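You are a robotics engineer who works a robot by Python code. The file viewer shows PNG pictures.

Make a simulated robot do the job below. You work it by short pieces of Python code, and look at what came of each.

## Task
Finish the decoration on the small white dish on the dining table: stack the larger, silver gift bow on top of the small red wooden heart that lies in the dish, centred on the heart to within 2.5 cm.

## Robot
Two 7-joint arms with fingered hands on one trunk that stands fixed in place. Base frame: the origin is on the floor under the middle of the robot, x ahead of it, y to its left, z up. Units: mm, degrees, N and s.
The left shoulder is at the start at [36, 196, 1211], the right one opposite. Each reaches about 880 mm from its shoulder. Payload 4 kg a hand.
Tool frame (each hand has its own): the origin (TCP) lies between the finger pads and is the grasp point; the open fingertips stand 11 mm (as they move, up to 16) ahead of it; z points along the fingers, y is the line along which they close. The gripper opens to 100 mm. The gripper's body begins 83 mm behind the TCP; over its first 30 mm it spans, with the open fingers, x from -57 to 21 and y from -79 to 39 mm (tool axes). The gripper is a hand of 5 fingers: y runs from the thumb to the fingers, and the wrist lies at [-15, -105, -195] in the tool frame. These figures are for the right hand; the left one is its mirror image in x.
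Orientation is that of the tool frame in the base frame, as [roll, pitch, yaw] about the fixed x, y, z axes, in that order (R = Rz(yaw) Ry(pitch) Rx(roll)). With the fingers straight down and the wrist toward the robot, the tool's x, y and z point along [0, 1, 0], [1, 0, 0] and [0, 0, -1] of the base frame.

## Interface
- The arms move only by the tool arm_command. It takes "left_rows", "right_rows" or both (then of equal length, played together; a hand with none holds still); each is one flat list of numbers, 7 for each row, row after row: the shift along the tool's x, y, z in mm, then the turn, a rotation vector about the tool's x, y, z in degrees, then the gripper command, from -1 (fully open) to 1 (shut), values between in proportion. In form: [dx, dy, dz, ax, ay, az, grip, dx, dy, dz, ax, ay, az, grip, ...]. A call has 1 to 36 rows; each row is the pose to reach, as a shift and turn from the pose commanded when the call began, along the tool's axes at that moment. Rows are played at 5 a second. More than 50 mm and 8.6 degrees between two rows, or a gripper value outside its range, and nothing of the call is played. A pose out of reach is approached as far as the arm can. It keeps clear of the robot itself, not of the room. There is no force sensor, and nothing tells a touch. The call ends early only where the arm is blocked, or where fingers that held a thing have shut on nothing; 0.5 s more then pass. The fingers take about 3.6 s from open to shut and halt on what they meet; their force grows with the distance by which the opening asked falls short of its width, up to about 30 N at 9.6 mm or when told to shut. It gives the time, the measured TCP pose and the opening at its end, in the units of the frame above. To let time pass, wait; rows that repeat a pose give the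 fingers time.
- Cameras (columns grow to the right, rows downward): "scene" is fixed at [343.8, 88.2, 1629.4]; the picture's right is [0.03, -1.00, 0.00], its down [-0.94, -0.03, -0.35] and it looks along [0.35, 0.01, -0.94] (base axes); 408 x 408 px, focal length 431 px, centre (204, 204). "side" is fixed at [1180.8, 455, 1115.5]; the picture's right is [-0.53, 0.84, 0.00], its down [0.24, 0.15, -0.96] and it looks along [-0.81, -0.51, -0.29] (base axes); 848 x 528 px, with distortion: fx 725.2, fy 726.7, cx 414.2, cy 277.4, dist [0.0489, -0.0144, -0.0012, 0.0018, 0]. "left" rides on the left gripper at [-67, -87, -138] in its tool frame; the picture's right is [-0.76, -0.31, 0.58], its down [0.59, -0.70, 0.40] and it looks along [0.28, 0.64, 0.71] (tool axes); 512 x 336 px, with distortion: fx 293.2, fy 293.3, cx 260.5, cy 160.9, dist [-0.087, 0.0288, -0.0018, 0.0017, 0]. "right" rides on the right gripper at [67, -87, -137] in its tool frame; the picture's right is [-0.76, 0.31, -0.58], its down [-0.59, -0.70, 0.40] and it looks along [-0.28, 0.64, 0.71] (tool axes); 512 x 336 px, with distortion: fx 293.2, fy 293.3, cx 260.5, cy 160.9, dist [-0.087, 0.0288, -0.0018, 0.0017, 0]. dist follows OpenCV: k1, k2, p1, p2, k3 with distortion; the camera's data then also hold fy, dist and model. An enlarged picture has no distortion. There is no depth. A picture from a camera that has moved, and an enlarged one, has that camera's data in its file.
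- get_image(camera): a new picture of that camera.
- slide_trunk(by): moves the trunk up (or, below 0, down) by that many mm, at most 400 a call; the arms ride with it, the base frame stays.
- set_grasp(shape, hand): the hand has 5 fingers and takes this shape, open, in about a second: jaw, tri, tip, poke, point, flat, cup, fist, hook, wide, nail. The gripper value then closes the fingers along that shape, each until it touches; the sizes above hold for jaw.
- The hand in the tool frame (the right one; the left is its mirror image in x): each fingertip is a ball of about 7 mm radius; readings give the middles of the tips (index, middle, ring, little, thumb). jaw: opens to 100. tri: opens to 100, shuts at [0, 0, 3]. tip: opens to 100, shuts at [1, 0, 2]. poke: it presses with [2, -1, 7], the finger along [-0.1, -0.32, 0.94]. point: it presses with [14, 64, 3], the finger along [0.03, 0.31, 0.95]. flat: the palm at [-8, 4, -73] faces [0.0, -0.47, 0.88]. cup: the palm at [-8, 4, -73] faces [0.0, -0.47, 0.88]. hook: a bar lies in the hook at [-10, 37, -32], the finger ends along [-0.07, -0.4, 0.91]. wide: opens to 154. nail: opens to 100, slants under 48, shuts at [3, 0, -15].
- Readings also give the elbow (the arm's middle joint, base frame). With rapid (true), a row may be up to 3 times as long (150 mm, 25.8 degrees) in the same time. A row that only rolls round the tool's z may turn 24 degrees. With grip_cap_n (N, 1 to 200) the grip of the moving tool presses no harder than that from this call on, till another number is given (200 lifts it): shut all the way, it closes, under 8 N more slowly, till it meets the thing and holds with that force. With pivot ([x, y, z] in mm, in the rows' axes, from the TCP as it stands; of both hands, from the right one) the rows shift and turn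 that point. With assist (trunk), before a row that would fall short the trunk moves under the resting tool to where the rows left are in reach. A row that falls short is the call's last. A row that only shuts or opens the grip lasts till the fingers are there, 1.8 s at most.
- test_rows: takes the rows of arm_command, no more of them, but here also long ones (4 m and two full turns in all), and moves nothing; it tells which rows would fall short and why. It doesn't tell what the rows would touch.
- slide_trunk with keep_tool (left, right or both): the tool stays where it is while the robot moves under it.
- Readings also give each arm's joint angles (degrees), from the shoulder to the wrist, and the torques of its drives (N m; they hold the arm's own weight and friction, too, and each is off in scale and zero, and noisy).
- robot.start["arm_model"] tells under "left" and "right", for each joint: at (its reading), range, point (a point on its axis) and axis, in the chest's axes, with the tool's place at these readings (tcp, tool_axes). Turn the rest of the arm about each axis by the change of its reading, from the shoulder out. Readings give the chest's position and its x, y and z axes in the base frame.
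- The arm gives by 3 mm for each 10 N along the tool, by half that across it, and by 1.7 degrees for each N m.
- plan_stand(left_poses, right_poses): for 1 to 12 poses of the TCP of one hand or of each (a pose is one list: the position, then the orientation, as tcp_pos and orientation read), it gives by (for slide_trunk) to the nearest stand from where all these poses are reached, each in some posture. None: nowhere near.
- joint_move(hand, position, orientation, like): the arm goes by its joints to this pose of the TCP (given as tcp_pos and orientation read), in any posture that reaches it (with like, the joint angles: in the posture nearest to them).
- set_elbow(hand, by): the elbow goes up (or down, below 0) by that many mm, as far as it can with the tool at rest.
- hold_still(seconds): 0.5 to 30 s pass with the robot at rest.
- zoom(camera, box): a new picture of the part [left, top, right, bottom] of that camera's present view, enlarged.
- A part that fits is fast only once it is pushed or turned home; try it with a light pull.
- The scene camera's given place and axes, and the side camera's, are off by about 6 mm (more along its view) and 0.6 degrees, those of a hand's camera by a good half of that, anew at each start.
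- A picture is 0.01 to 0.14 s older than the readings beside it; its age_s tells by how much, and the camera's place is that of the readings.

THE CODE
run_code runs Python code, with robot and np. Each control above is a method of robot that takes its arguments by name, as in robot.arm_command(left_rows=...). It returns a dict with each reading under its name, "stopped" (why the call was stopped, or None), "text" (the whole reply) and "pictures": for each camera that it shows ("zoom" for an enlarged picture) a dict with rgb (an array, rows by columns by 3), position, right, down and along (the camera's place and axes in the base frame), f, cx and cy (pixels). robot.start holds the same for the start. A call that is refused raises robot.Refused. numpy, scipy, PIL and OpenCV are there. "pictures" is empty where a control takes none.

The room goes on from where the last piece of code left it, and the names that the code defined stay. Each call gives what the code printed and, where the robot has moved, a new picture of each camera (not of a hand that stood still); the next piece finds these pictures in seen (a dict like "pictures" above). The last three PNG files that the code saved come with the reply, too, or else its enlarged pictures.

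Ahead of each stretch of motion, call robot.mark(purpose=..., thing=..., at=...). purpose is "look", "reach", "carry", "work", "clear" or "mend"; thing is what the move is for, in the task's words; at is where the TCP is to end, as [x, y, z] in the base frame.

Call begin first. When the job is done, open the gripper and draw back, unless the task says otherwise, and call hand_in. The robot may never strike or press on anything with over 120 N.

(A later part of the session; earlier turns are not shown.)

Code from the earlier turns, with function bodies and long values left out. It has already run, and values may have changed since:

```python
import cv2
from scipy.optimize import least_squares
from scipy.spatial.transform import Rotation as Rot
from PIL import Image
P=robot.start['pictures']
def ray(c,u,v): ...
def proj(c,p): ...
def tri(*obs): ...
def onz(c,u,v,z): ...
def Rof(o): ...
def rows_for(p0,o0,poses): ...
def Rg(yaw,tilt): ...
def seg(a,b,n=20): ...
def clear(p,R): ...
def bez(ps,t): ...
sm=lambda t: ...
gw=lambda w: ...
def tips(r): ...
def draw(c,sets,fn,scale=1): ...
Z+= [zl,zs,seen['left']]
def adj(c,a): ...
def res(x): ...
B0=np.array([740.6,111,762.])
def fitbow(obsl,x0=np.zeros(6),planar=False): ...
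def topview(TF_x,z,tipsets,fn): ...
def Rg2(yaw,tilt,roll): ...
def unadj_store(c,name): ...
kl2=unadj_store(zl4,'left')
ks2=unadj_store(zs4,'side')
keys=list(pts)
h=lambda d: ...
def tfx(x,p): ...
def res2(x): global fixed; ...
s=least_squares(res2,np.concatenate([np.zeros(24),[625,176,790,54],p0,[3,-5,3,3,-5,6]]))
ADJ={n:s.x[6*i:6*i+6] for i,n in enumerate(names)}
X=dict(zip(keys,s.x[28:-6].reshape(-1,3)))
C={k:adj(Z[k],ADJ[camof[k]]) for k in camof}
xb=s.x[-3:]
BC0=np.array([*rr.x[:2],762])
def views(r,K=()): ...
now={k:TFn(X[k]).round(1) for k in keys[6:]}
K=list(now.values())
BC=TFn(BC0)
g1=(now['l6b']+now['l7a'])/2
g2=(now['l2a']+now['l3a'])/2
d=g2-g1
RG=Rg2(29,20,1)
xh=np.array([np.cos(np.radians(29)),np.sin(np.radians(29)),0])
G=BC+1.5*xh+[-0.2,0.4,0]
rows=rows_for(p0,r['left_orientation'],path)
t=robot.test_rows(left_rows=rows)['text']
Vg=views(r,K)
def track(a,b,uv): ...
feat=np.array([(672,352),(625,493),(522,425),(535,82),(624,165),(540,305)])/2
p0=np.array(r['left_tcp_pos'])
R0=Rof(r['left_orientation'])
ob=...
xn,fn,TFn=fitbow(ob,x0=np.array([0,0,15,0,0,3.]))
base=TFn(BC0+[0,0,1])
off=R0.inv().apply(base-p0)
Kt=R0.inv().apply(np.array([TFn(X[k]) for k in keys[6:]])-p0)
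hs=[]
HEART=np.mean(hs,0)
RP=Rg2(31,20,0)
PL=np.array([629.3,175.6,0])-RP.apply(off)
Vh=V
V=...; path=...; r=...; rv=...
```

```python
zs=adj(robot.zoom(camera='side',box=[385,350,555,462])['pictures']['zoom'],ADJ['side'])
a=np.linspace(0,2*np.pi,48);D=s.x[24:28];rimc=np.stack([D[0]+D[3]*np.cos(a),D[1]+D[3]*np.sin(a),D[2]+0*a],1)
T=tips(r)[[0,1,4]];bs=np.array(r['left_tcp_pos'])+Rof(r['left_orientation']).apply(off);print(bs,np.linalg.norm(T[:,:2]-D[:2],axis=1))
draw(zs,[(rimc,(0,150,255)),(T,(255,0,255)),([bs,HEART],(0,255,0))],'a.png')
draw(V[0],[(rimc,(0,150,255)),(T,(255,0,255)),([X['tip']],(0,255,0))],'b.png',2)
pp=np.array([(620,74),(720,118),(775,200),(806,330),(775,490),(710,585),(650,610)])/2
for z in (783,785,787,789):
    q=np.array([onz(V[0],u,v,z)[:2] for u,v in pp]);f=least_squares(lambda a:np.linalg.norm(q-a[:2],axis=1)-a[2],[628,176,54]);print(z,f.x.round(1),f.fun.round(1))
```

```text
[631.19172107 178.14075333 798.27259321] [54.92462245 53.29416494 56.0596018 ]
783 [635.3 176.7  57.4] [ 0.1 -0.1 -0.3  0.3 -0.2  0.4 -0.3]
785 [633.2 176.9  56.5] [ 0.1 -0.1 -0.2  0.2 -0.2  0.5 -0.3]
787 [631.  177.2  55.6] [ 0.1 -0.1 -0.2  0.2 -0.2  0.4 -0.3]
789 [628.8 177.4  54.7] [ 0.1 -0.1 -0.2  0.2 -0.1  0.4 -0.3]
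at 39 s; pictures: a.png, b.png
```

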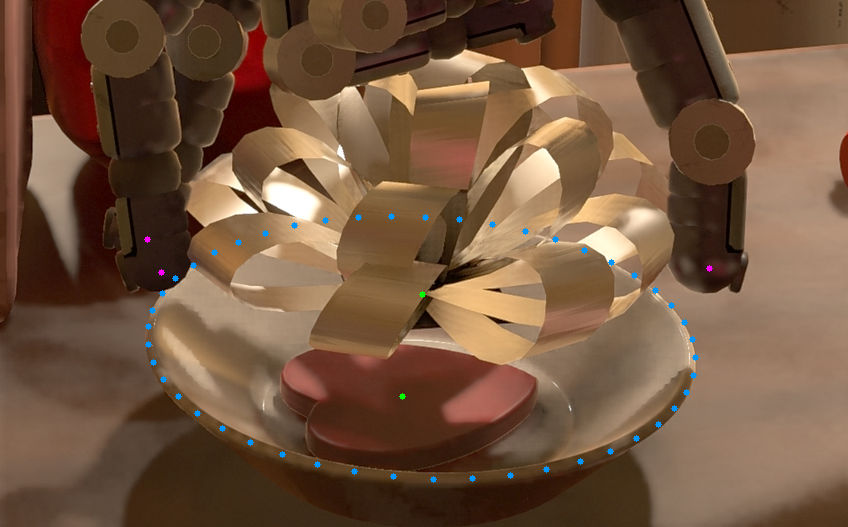

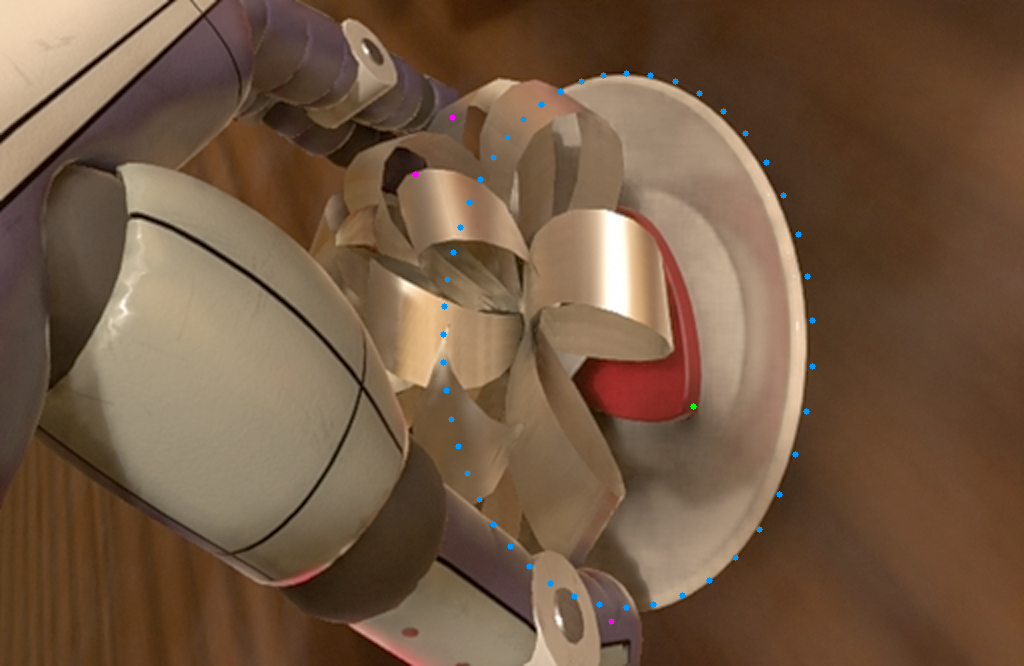

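```python
p0=np.array(r['left_tcp_pos']);R0=Rof(r['left_orientation']);PL=p0+[-1,-1.5,-11.5]
robot.mark(purpose='carry',thing='larger, silver gift bow',at=PL.tolist())
r=robot.arm_command(left_rows=rows_for(p0,r['left_orientation'],[(p0+(PL-p0)*t,R0,1) for t in (.3,.62,.87,1)]));print(r['left_tcp_pos'],r['left_width'],r['stopped'],tips(r).round(1))
if not r['stopped']:
    robot.mark(purpose='clear',thing='larger, silver gift bow',at=PL.tolist())
    r=robot.arm_command(left_rows=[0,0,0,0,0,0,-1]);print(r['text'])
zs=adj(robot.zoom(camera='side',box=[385,350,555,462])['pictures']['zoom'],ADJ['side'])
zl=adj(robot.zoom(camera='left',box=[140,110,400,336])['pictures']['zoom'],ADJ['left'])
draw(zs,[(rimc,(0,150,255))],'a.png');draw(zl,[],'b.png',2)
```

```text
[631.6, 176.1, 796.5] 95.9 None [[652.4 125.5 793.3]
 [666.  137.4 795. ]
 [627.2 194.3 848.6]
 [633.2 196.7 858.4]
 [603.6 225.2 793.7]]
time_s: 40.5
left_tcp_pos: [631.8, 176.1, 796.8]
left_orientation: [-179.8, -20.0, 30.9]
left_width: 96.7
left_shape: tri
left_fingertips: [[-9.9, 54.5, -0.6], [9.8, 51.9, 4.1], [22.7, -17.2, -46.2], [32.8, -17.0, -54.4], [-0.8, -56.8, 3.6]]
left_joint angles: [37.6, 28.3, -33.4, 79.6, 49.0, -56.6, -44.9]
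left_joint torques: [15.34, 3.66, 7.1, 7.28, 0.28, 1.03, 0.04]
left_elbow: [234.4, 344.2, 969.4]
right_tcp_pos: [534.3, -127.6, 1061.0]
right_orientation: [-179.9, 0.1, 90.1]
right_width: 99.7
right_shape: jaw
right_fingertips: [[6.4, 55.1, 0.2], [-11.4, 57.1, 4.2], [-28.2, 57.4, 1.0], [-43.4, 52.7, -20.9], [-0.1, -57.3, 2.3]]
right_joint angles: [62.3, 34.7, -42.8, 116.7, 41.9, -105.6, 51.6]
right_joint torques: [17.25, 1.99, 6.5, 2.65, -0.53, 0.58, 0.01]
right_elbow: [301.1, -374.2, 1079.9]
left joints allow a turn about the tool's z of: [90.0, -200.0]
trunk travel left (down, up): [-410.0, 337.0]
chest position: [16.8, 0.6, 1211.9]
chest axes: [[0.9986, -0.0001, -0.0537], [0.0001, 1.0, 0.0], [0.0537, 0.0, 0.9986]]
at 41 s; pictures: scene, left, side, a.png, b.png
```

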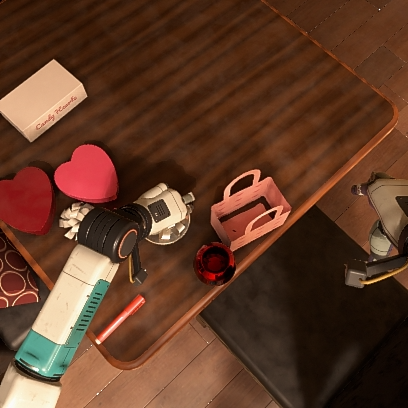

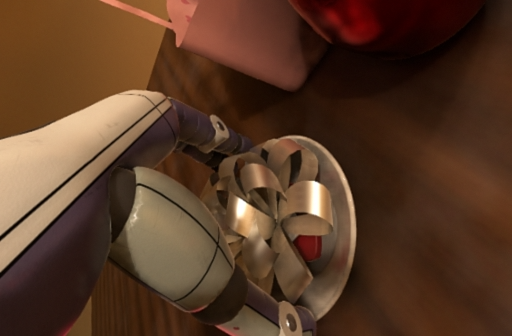

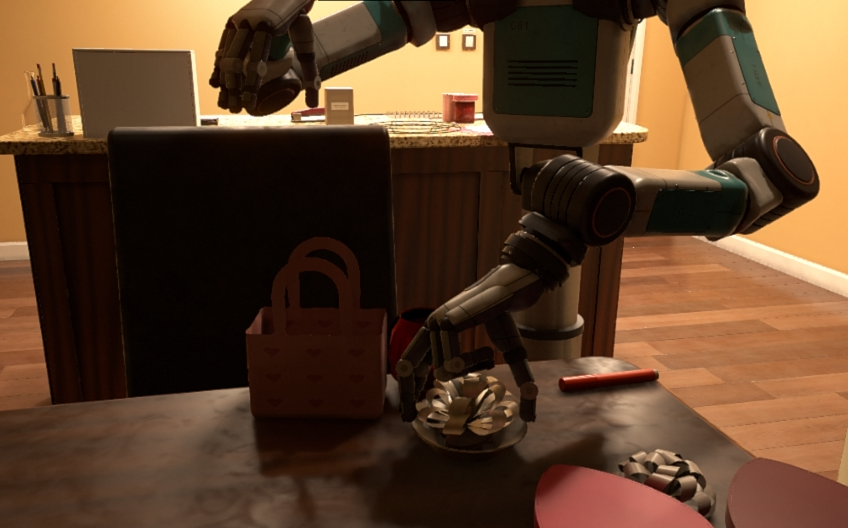

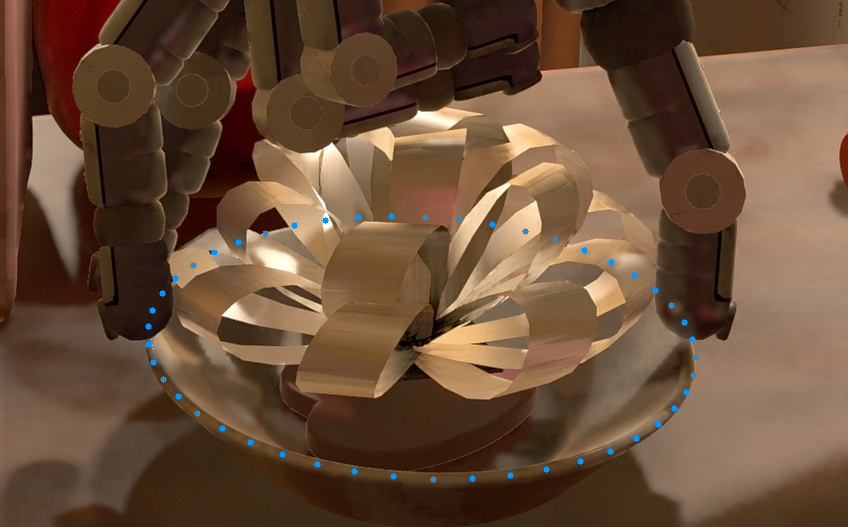

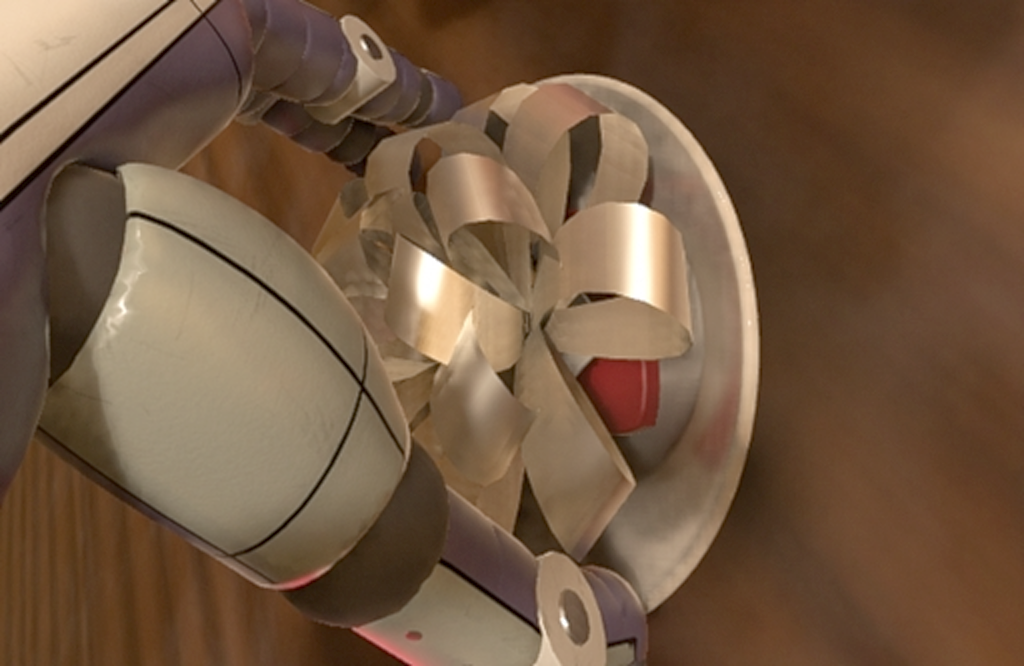

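```python
zs=adj(robot.zoom(camera='side',box=[385,350,555,462])['pictures']['zoom'],ADJ['side'])
zl=adj(robot.zoom(camera='left',box=[140,110,400,336])['pictures']['zoom'],ADJ['left'])
draw(zs,[(rimc,(0,150,255))],'a.png');draw(zl,[],'b.png',2)
```

```text
at 41 s; pictures: a.png, b.png
```

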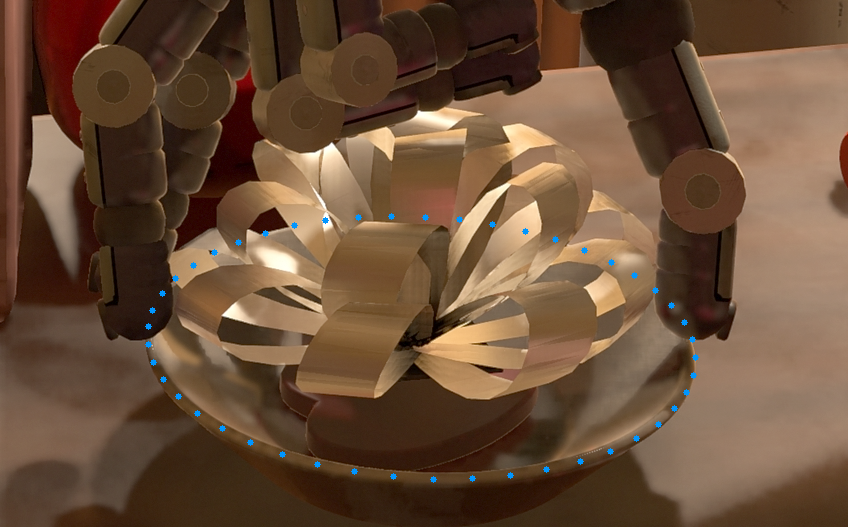

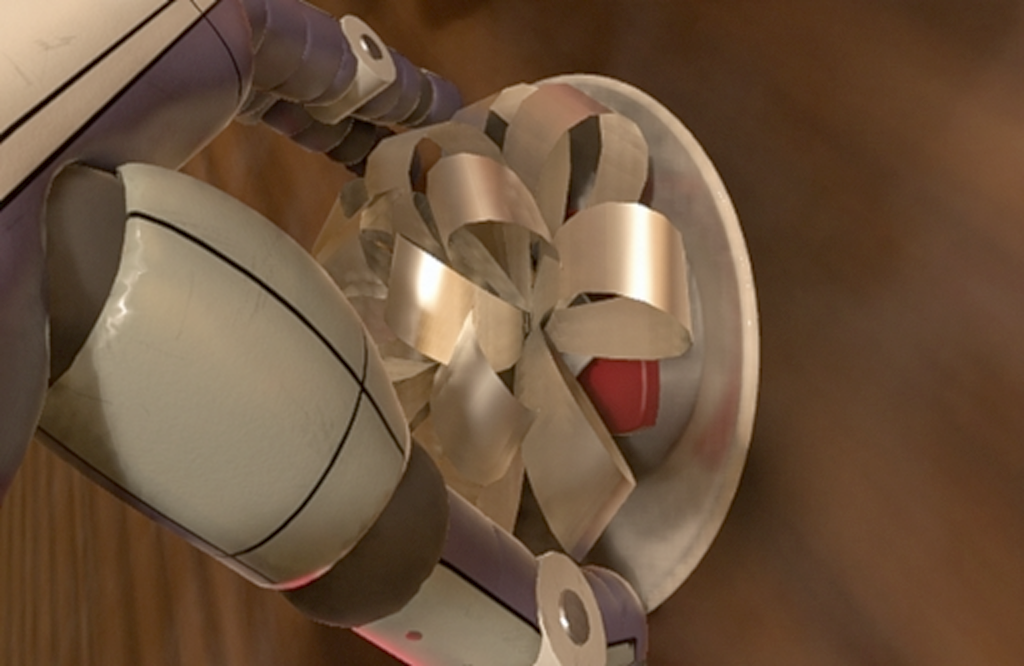

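```python
r=robot.arm_command(left_rows=[0,0,0,0,0,0,-1]*3);print({k:r[k] for k in('time_s','left_width','left_fingertips','left_tcp_pos','stopped')})
zs=adj(robot.zoom(camera='side',box=[385,350,555,462])['pictures']['zoom'],ADJ['side'])
zl=adj(robot.zoom(camera='left',box=[140,110,400,336])['pictures']['zoom'],ADJ['left'])
draw(zs,[(rimc,(0,150,255))],'a.png');draw(zl,[],'b.png',2)
```

```text
{'time_s': 41.2, 'left_width': 96.9, 'left_fingertips': [[-9.9, 54.5, -0.6], [9.8, 51.9, 4.1], [22.7, -17.2, -46.2], [33.1, -17.6, -55.1], [-0.8, -56.8, 3.6]], 'left_tcp_pos': [631.8, 176.1, 796.8], 'stopped': None}
at 41 s; pictures: scene, side, a.png, b.png
```

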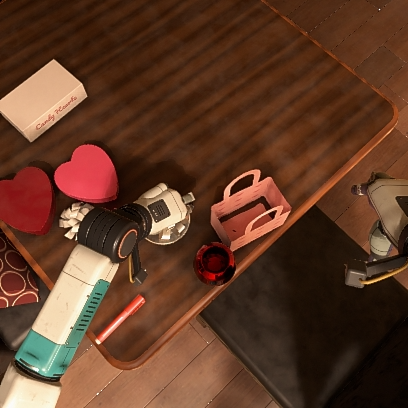

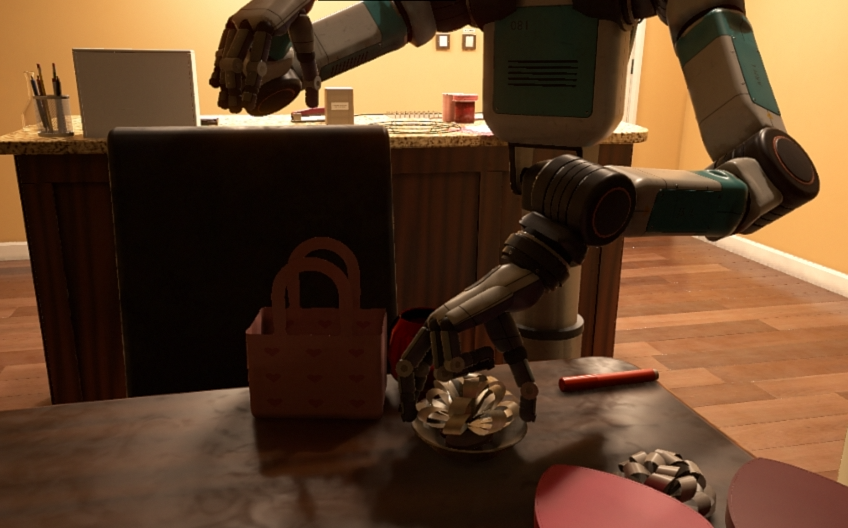

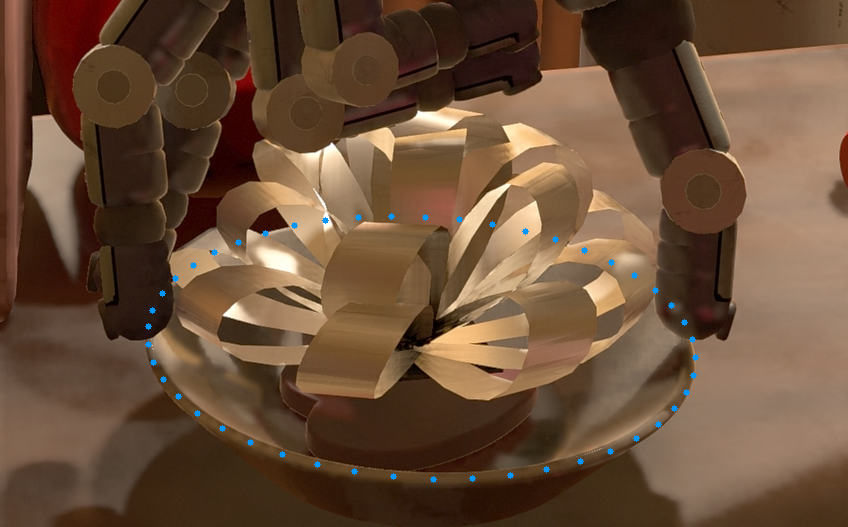

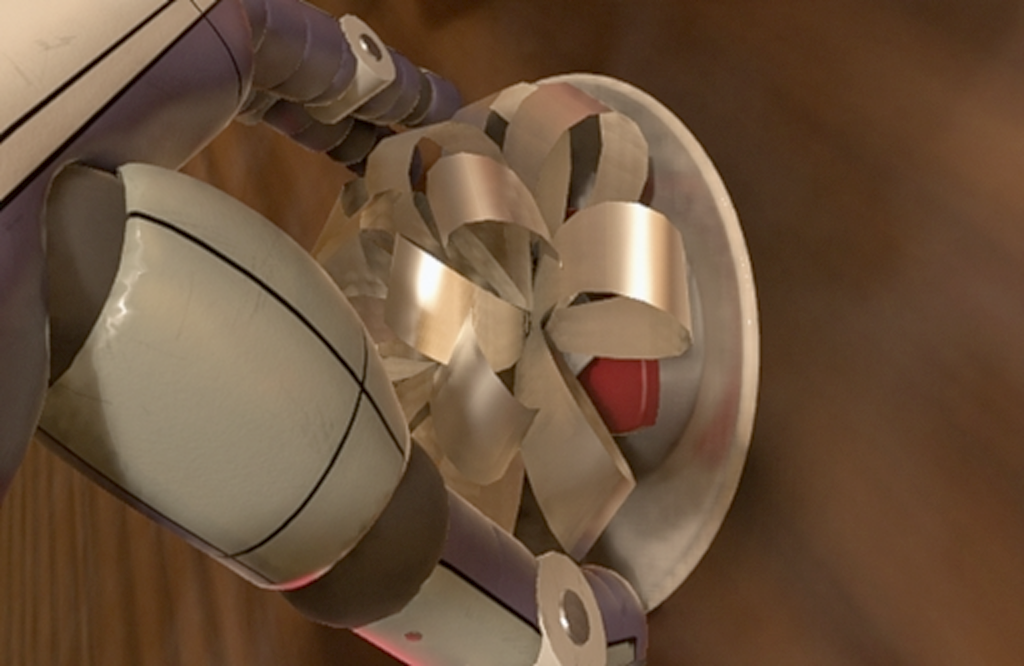

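```python
try:
    r=robot.set_grasp(shape='tri',hand='left');print({k:r[k] for k in('time_s','left_width','left_fingertips','left_tcp_pos','stopped')})
except robot.Refused as e: print('refused',e)
zs=adj(robot.zoom(camera='side',box=[385,350,555,462])['pictures']['zoom'],ADJ['side'])
zl=adj(robot.zoom(camera='left',box=[140,110,400,336])['pictures']['zoom'],ADJ['left'])
zr=adj(robot.zoom(camera='right',box=[0,55,75,120])['pictures']['zoom'],ADJ['right'])
draw(zs,[],'a.png');draw(zl,[],'b.png',2);draw(zr,[],'c.png',2)
```

```text
{'time_s': 42.1, 'left_width': 99.9, 'left_fingertips': [[-9.9, 54.5, -0.6], [9.0, 56.8, 4.7], [24.0, -16.5, -41.4], [33.2, -16.0, -48.3], [0.5, -58.2, 3.4]], 'left_tcp_pos': [631.8, 176.1, 796.8], 'stopped': None}
at 42 s; pictures: scene, side, a.png, b.png, c.png
```

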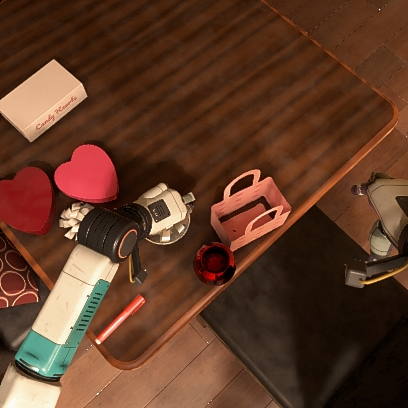

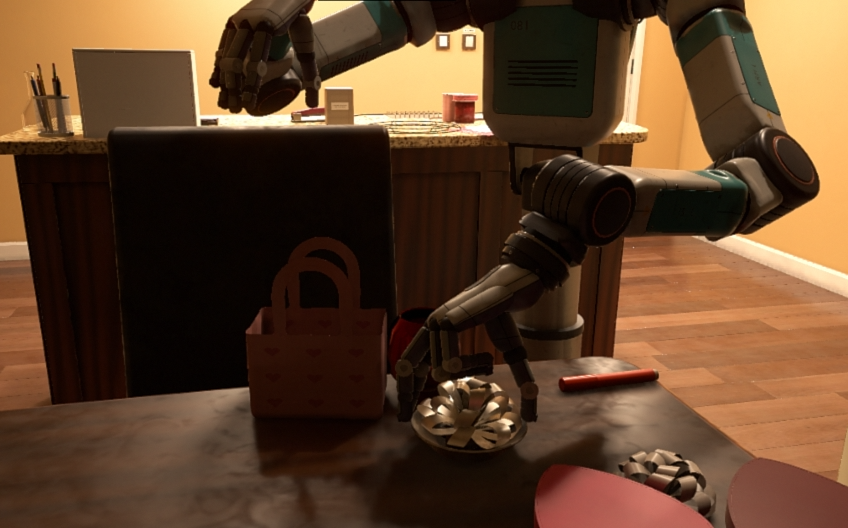

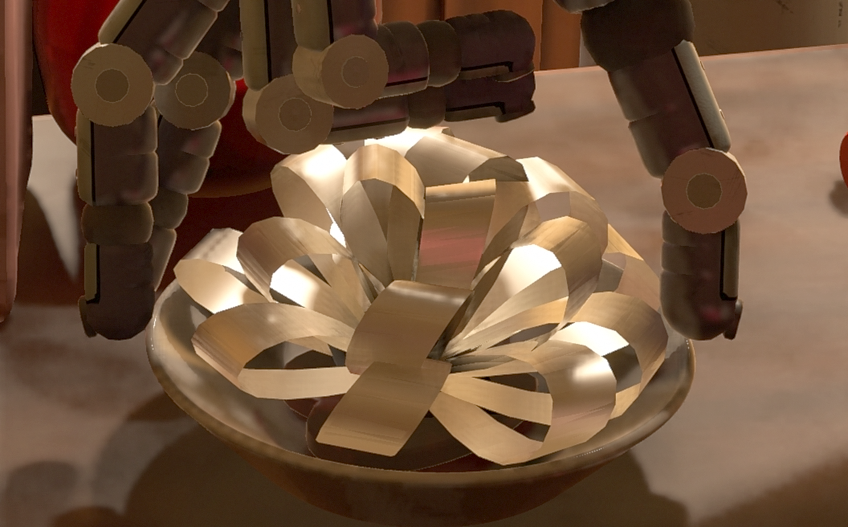

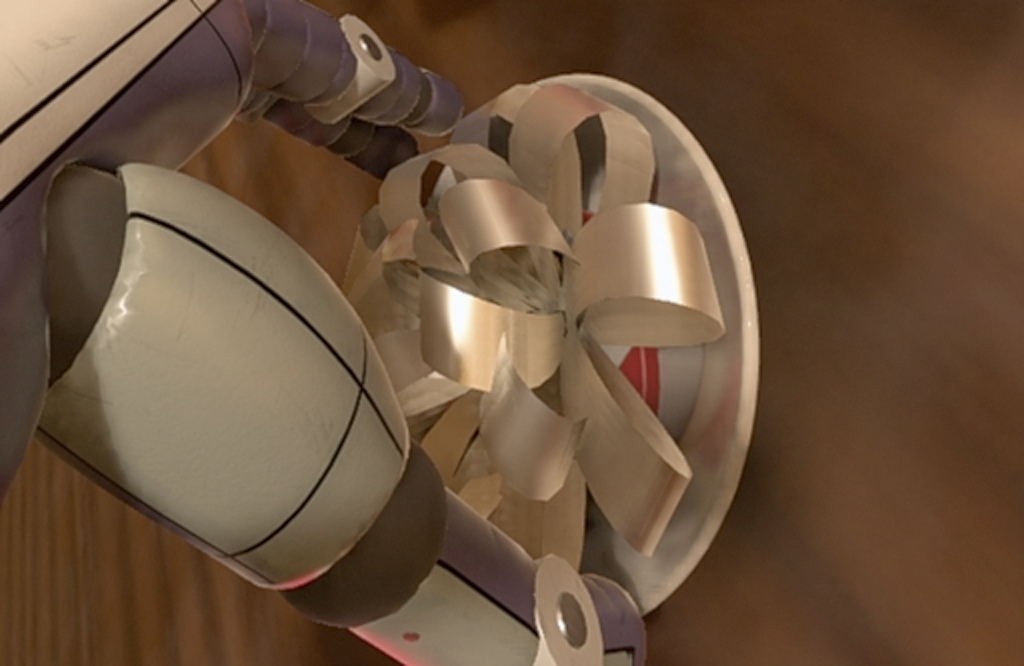

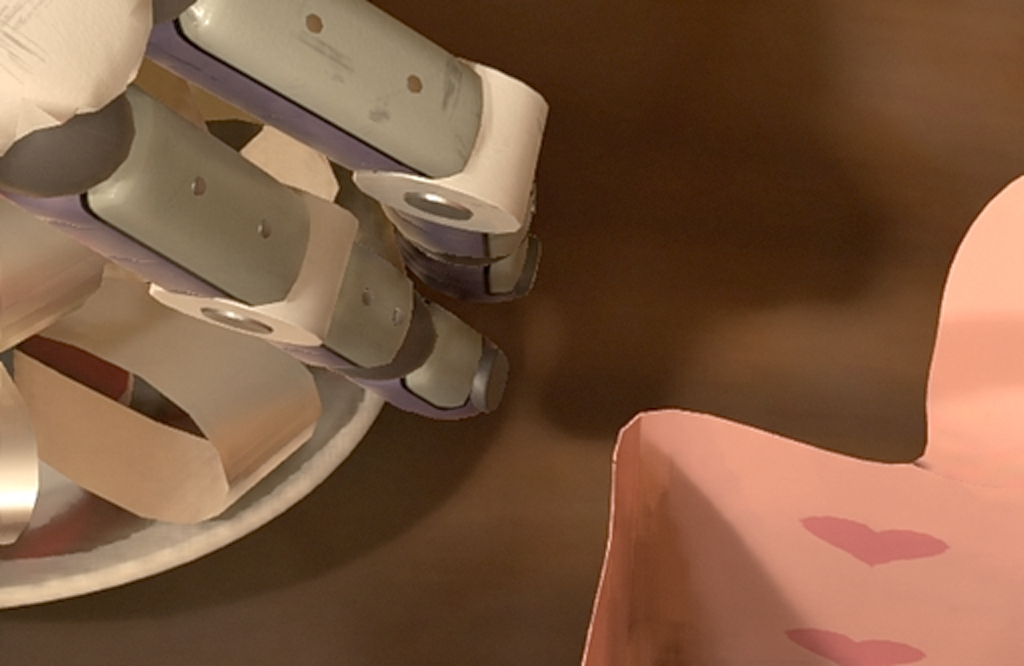

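```python
p0=np.array(r['left_tcp_pos']);R0=Rof(r['left_orientation']);E=np.array([610,262,930.]);N=11
path=[(bez([p0,p0+[0,0,45],p0+[0,0,90],E],sm(i/N)),R0,-1) for i in range(1,N+1)]
print(min(min(clear(p,R).values()) for p,R,g in path))
robot.mark(purpose='clear',thing='larger, silver gift bow',at=E.tolist())
r=robot.arm_command(left_rows=rows_for(p0,r['left_orientation'],path));print({k:r[k] for k in('time_s','left_width','left_tcp_pos','stopped')})
zs=adj(robot.zoom(camera='side',box=[385,350,555,462])['pictures']['zoom'],ADJ['side'])
zc=adj(robot.zoom(camera='scene',box=[129,184,197,252])['pictures']['zoom'],ADJ['scene'])
draw(zs,[([HEART],(0,255,0))],'a.png');draw(zc,[(rimc,(0,150,255)),([HEART,X['tip'],X['notch']],(0,255,0))],'b.png',2)
```

```text
27
{'time_s': 44.6, 'left_width': 99.9, 'left_tcp_pos': [610.4, 262.4, 930.8], 'stopped': None}
at 45 s; pictures: scene, left, side, a.png, b.png
```

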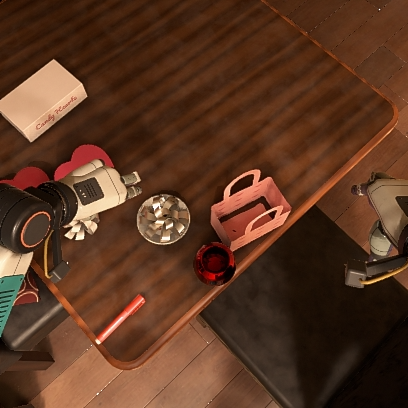

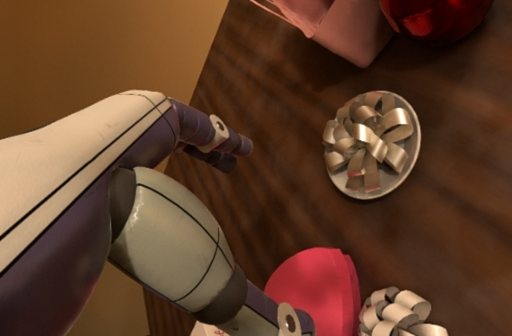

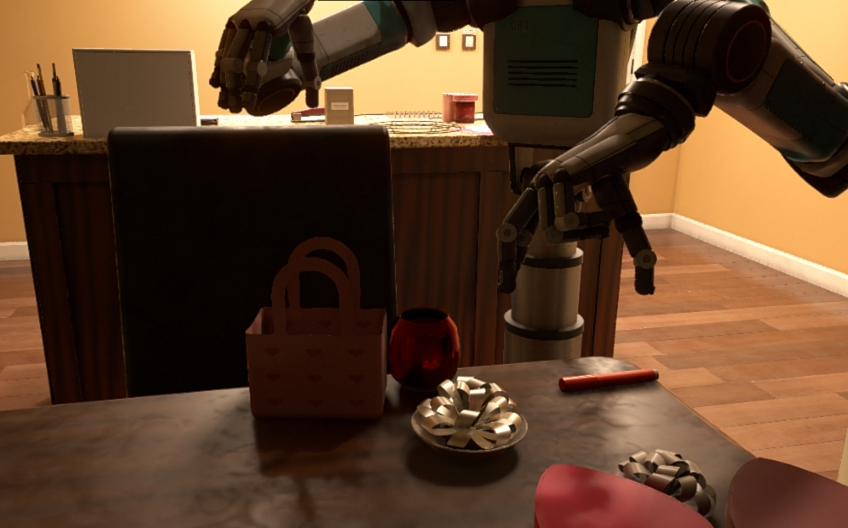

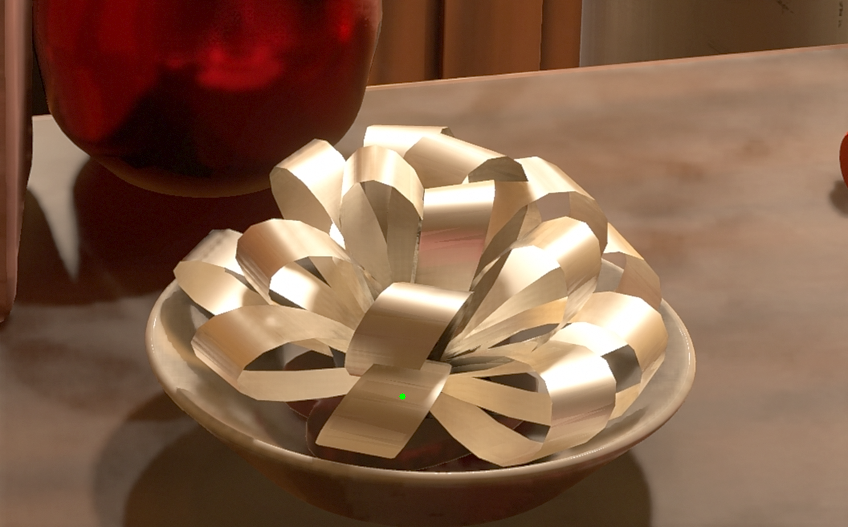

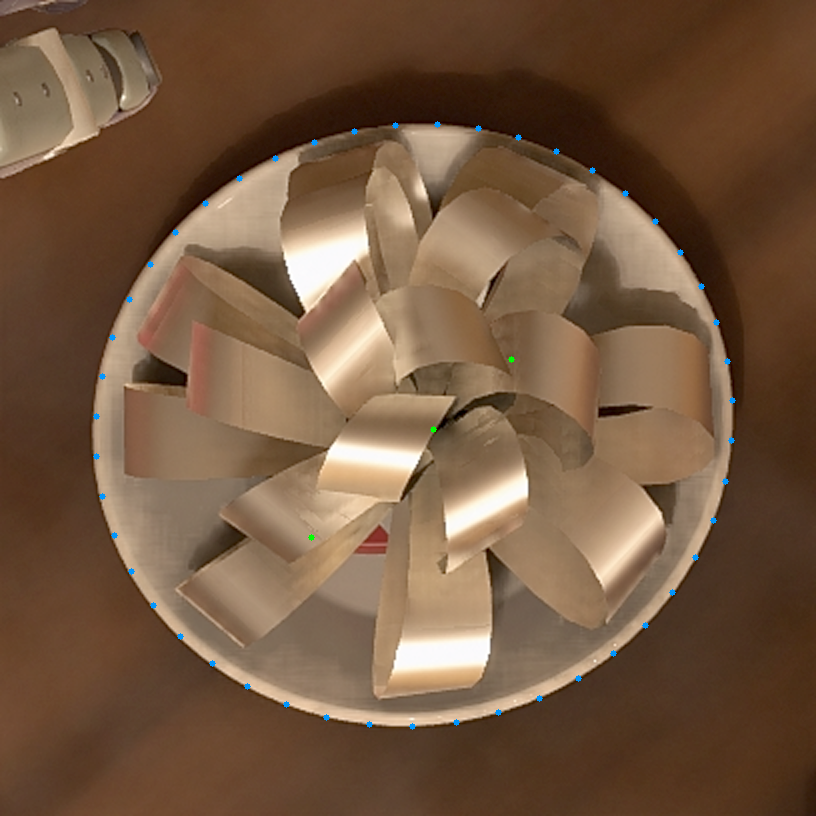

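```python
ob=[(zc,k,v) for k,v in h(dict(l6a=(243,647),l6b=(176,590),l7a=(125,476),l7b=(124,385),m1b=(219,513),m1a=(291,563),l5a=(375,694),l2a=(598,200),l3a=(710,360))).items()]
ob+=[(zl,k,v) for k,v in h(dict(l6a=(692,477),l6b=(650,556),m1a=(584,421),m1b=(545,501),l5a=(725,329))).items()]
ob+=[(zs,'l2a',np.array([191,340])),(zs,'l3a',np.array([173,271]))]
xn,fn,TFn=fitbow(ob,x0=np.array([-110,63,12,0,0,4.]));print(xn.round(1),fn.round(1))
print('base',TFn(BC0+[0,0,1]).round(1),'middle',TFn(BC0+[0,0,20]).round(1),'heart',HEART)
bc=Rot.from_euler('z',-xb[2],degrees=True).apply(np.array([731,120.1,763.5])-B0-[xb[0],xb[1],0])+B0
for k in range(4): print(TFn(BC0+Rot.from_euler('z',90*k,degrees=True).apply(bc-BC0)).round(1))
z1_=adj(robot.zoom(camera='left',box=[310,80,435,210])['pictures']['zoom'],ADJ['left']);draw(z1_,[],'a.png',2)
z2_=adj(robot.zoom(camera='side',box=[400,385,542,473])['pictures']['zoom'],ADJ['side']);draw(z2_,[],'b.png')
d=cv2.absdiff(np.ascontiguousarray(seen['scene']['rgb']),np.ascontiguousarray(P['scene']['rgb']));Image.fromarray(cv2.resize(np.clip(d.astype(int)*3,0,255).astype(np.uint8),None,fx=2,fy=2)).save('c.png')
```

```text
[-114.8   61.5   13.8   -3.     0.8    6.9] [-1.1  0.2 -0.4 -0.1  0.3 -0.6  1.2 -0.1  0.7  2.1 -2.3  1.  -1.3  0.
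  2.   0.1  0.  -4.  -0.4  0.2  0.1 -1.  -3.1 -0.2  0.5 -2.4  2.8 -0.2
 -0.3  0.7  2.2 -0.1]
base [626.  173.8 776.7] middle [626.2 174.9 795.7] heart [630.6        174.36666667 774.4       ]
[613.2 183.4 776.9]
[616.4 161.1 778. ]
[638.7 164.3 777.6]
[635.5 186.6 776.4]
at 45 s; pictures: a.png, b.png, c.png
```

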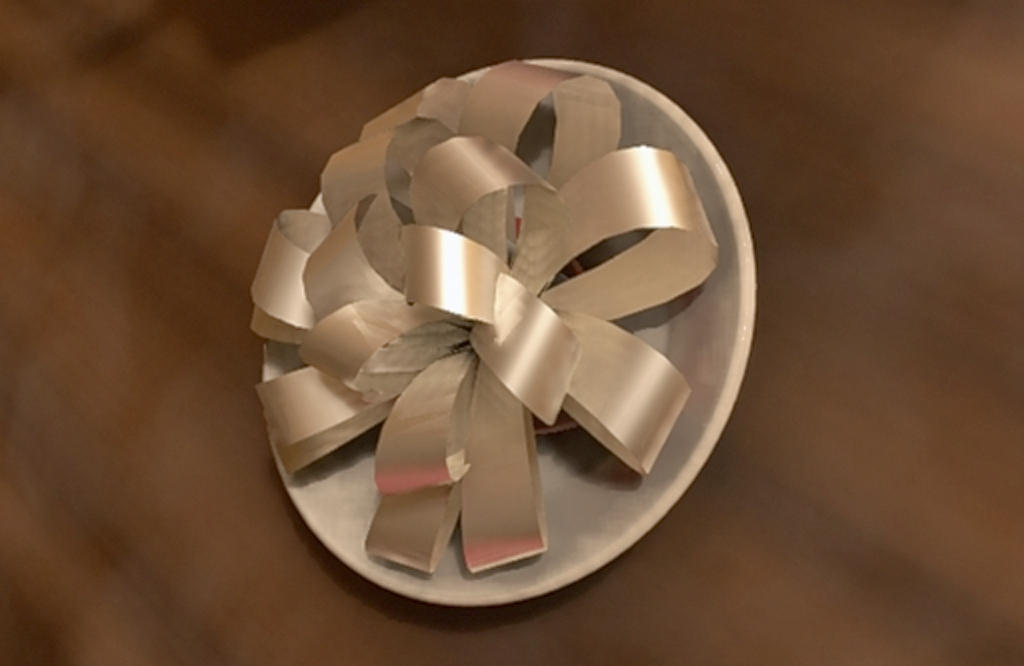

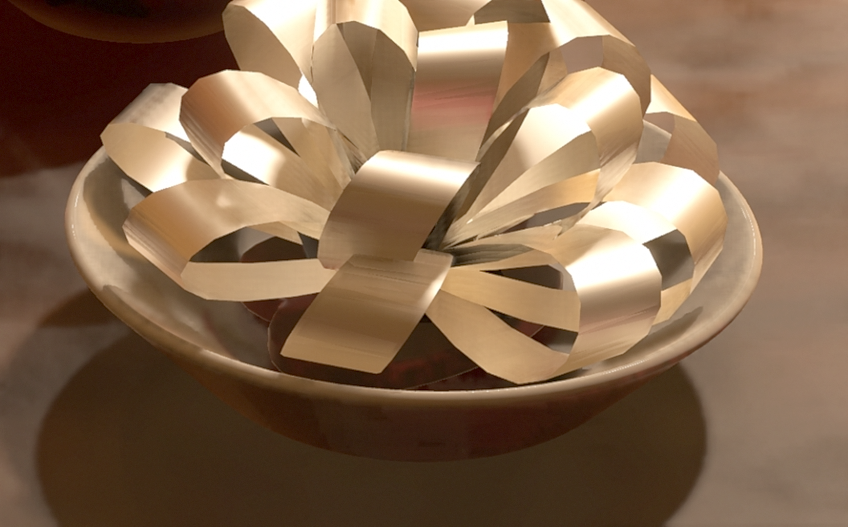

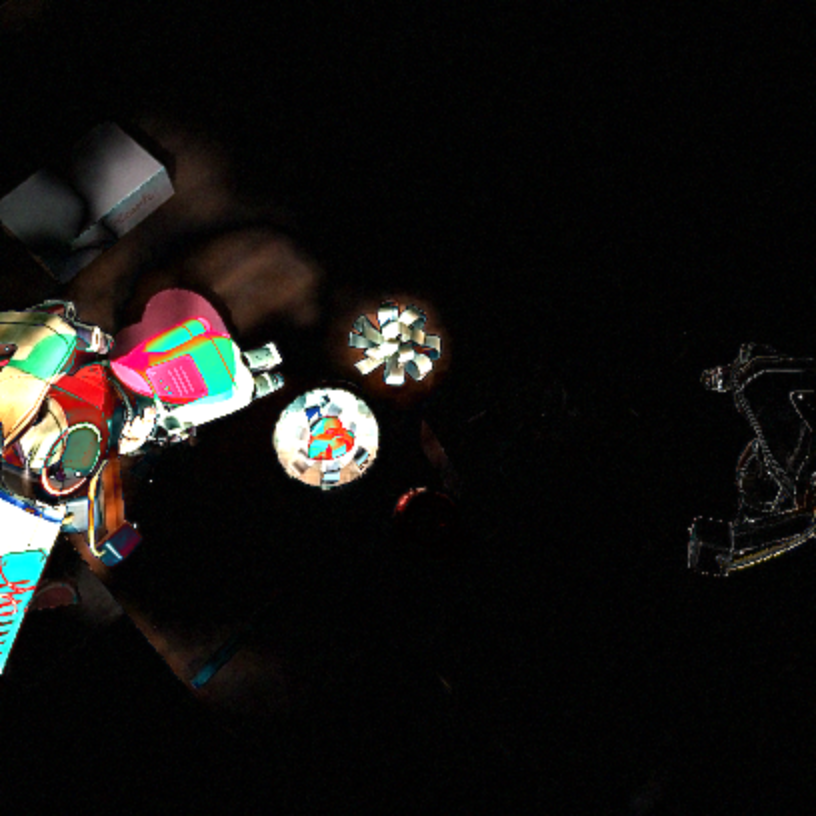

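```python
inv2=lambda p:Rot.from_euler('z',-xb[2],degrees=True).apply(np.array(p)-B0-[xb[0],xb[1],0])+B0
def snap(c,uv,p):
    o,d=ray(c,*uv);return o+d*((np.array(p)-o)@d)
F=[]
for p,b,a_ in [([793.9,114,777.5],(263,467),(281,356)),([791.5,130,777],(345,487),(380,374)),(X['l2a'],(162,356),(123,228)),([787,96,776],(200,414),(187,292)),(X['l3a'],(187,277),(101,139)),([779,149.5,776],(470,493),(521,383)),([715,71,785],(274,167),(221,19)),([737,118,803],(484,181),(509,22))]:
    F.append((inv2(snap(C[ks2],b,tfx(xb,p))),z2_,np.array(a_,float),3))
for k,b,a_ in [('l6a',(112,295),(243,647)),('l6b',(85,266),(176,590)),('l7a',(68,209),(125,476)),('l7b',(70,170),(124,385)),('m1b',(112,231),(219,513)),('l5a',(171,328),(378,698))]:
    F.append((snap(C[4],b,X[k]),zc,np.array(a_)/2,1.2))
for p,b,a_ in [([779,149.5,777],(106,116),(186,256)),([761,158,780],(80,149),(137,342))]:
    F.append((snap(C[4],b,p),zc,np.array(a_)/2,1.2))
for k,b,a_ in [('l6a',(738,491),(692,477)),('l6b',(690,581),(650,556)),('m1a',(614,430),(584,421)),('l5a',(773,330),(725,329))]:
    F.append((inv2(snap(C[kl2],np.array(b)/2,tfx(xb,X[k]))),zl,np.array(a_)/2,3))
tf6=lambda x,p:B0+x[:3]+Rot.from_rotvec(np.radians(x[3:])).apply(np.array(p)-B0)
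for FF in (F,F[:-4]):
    f=least_squares(lambda x:np.concatenate([(proj(c,tf6(x,p))[0]-uv)/sg for p,c,uv,sg in FF]),xn,loss='soft_l1');print(f.x.round(1),f.fun.round(1))
    print('base',tf6(f.x,BC0+[0,0,1]).round(1))
    print([(round(float(np.linalg.norm(tf6(f.x,p)[:2]-D[:2])),1),round(float(tf6(f.x,p)[2]),1)) for p,c,uv,sg in FF])
print('heart',tri((C[1],102,302),(C[2],709,207)),tri((C[1],158,252),(C[2],567,222)),'floor r',np.linalg.norm(onz(C[1],83,275,769)-onz(C[1],183,275,769))/2)
```

```text
[-114.6   61.8   13.5   -2.8    0.8    6.8] [  2.5  -1.2   4.4   0.5  -0.   -0.3   1.    0.3   0.9   0.2   5.    0.2
 -13.9  -2.   -6.2   1.4  -1.1  -0.2   0.6   0.2   1.7  -1.7   0.3   0.8
   0.6   0.9  -1.5   0.2   3.2  -0.8   2.9  -2.8  -0.2   0.3  -0.    0.2
  -0.4  -0.1   0.9   0.6]
base [626.1 174.1 776.4]
[(51.0, 789.9), (51.2, 788.9), (48.8, 794.2), (47.6, 791.2), (51.3, 792.3), (50.6, 786.5), (55.4, 802.5), (12.3, 818.6), (50.5, 794.4), (50.2, 793.8), (48.7, 795.3), (48.6, 796.1), (38.2, 807.8), (50.4, 789.2), (49.5, 786.7), (48.5, 790.7), (50.6, 794.5), (50.7, 794.0), (37.6, 807.2), (49.6, 789.6)]
[-114.7   61.9   13.4   -2.7    0.8    6.6] [  2.3  -1.2   4.1   0.5  -0.   -0.3   0.9   0.3   1.1   0.2   4.8   0.2
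 -13.6  -1.9  -6.1   1.5  -1.5  -0.2   0.4   0.1   1.6  -1.8   0.3   0.7
   0.4   0.9  -1.9   0.4   3.4  -0.8   3.   -2.9]
base [626.  174.2 776.3]
[(50.9, 789.8), (51.1, 788.9), (48.7, 794.1), (47.5, 791.1), (51.3, 792.1), (50.6, 786.5), (55.4, 802.4), (12.3, 818.5), (50.6, 794.4), (50.3, 793.8), (48.7, 795.3), (48.6, 796.1), (38.2, 807.8), (50.5, 789.2), (49.5, 786.7), (48.5, 790.7)]
heart (array([609.9, 194. , 775.3]), [0.1, 0.1]) (array([643.3, 161.9, 775.7]), [0.1, 0.1]) floor r 30.775396016948346
at 45 s; pictures: none, as the robot has not moved
```

```python
xf=f.x
cor=np.array([tf6(xf,BC0+Rot.from_euler('z',90*k,degrees=True).apply(bc-BC0)) for k in range(4)])
def deep(cam,box,fn,gam,sc,n=4):
    ps=[robot.zoom(camera=cam,box=box)['pictures']['zoom'] for i in range(n)]
    c=adj(ps[0],ADJ[cam]);im=np.mean([p['rgb'].astype(float) for p in ps],0)
    im=cv2.resize(im,None,fx=sc,fy=sc,interpolation=cv2.INTER_CUBIC);im=(255*np.clip(im/gam,0,1)**.7).astype(np.uint8)
    for u,v in proj(c,cor): cv2.circle(im,(int(u*sc),int(v*sc)),2,(0,255,0),-1)
    Image.fromarray(im).save(fn);return c
d1=deep('side',[436,418,500,458],'a.png',110,1)
d2=deep('left',[350,118,410,158],'b.png',170,2)
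d3=deep('scene',[149,211,175,237],'c.png',255,2)
```

```text
at 45 s; pictures: a.png, b.png, c.png
```

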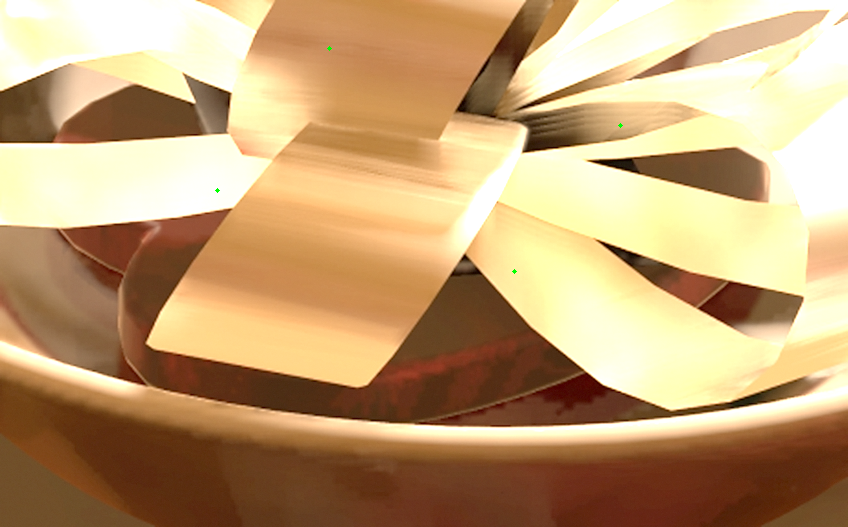

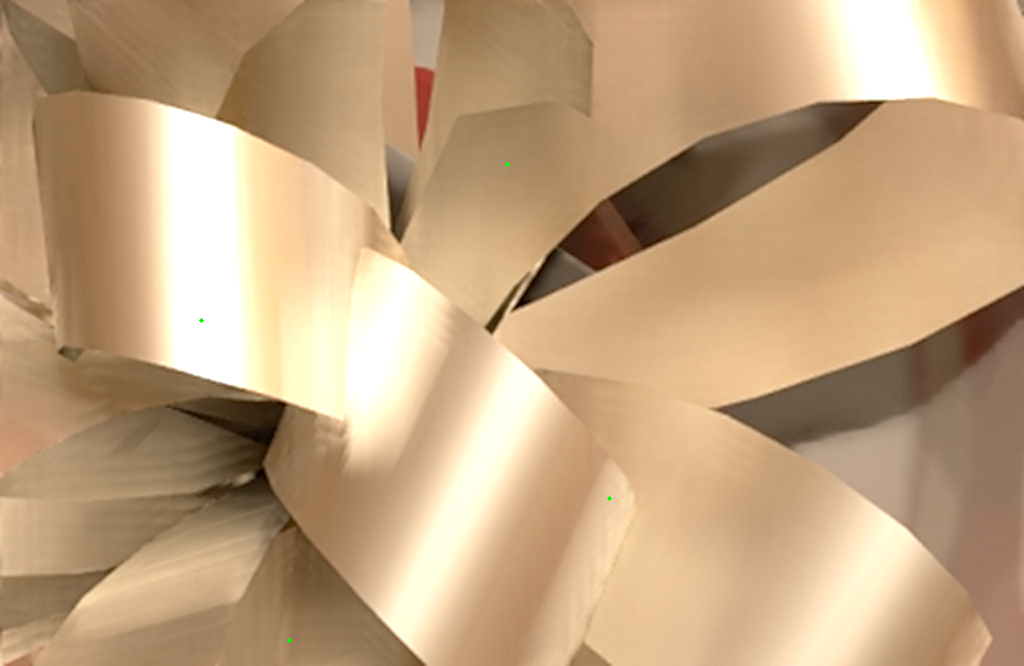

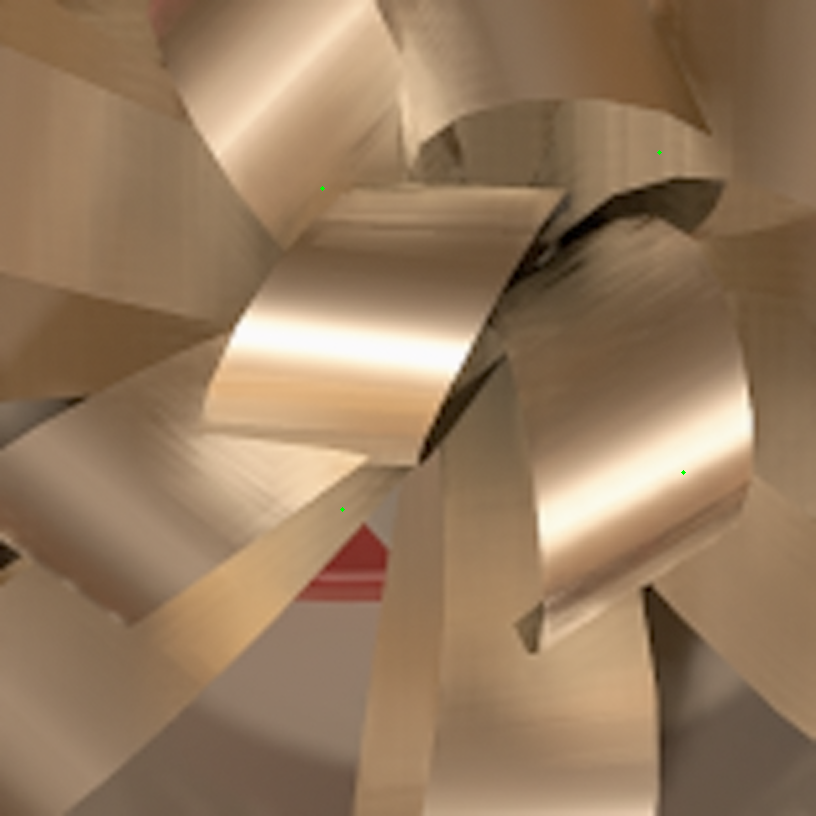

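```python
d1=deep('side',[462,432,482,445],'a.png',60,1,8)
d2=deep('side',[440,420,464,435],'b.png',90,1,4)
d3=deep('side',[474,426,498,441],'c.png',70,1,4)
print(d1['f'])
```

```text
11133.4
at 45 s; pictures: a.png, b.png, c.png
```

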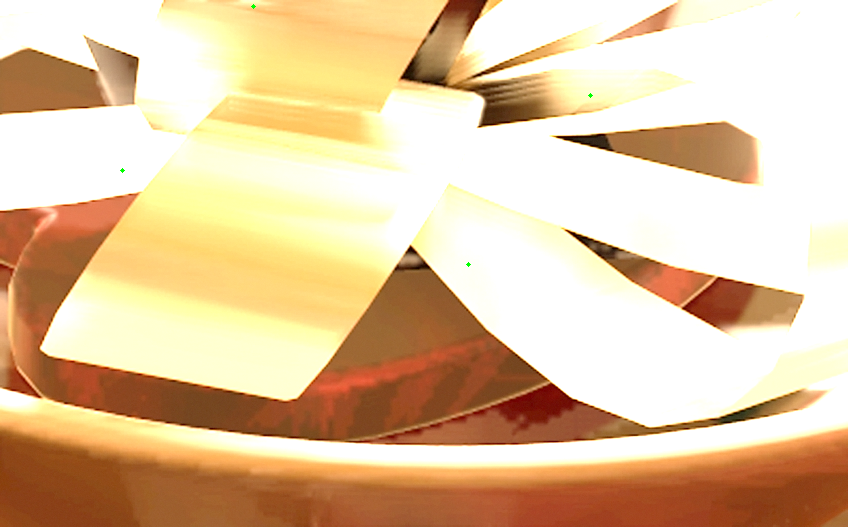

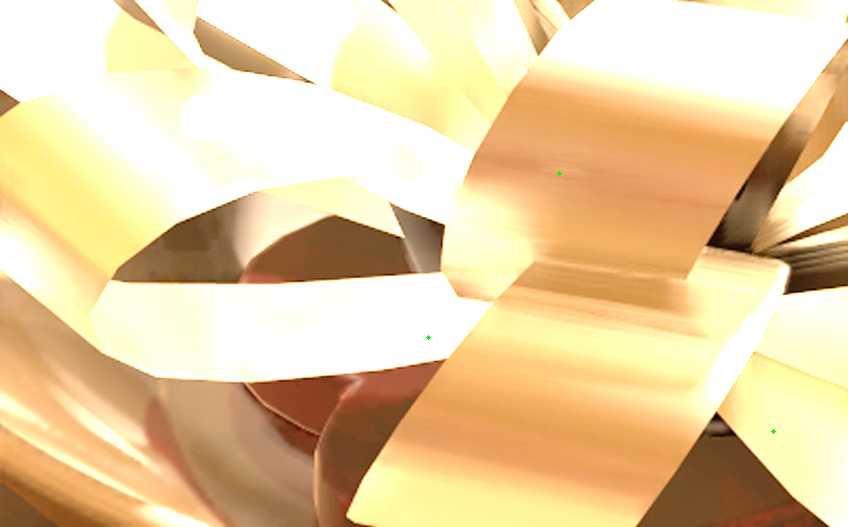

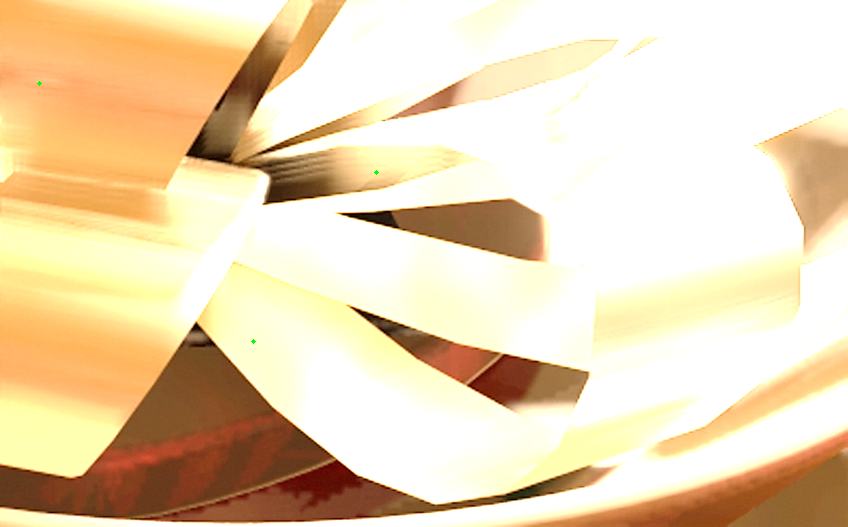

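Request:
hand_in()

```text
Handed in.
```

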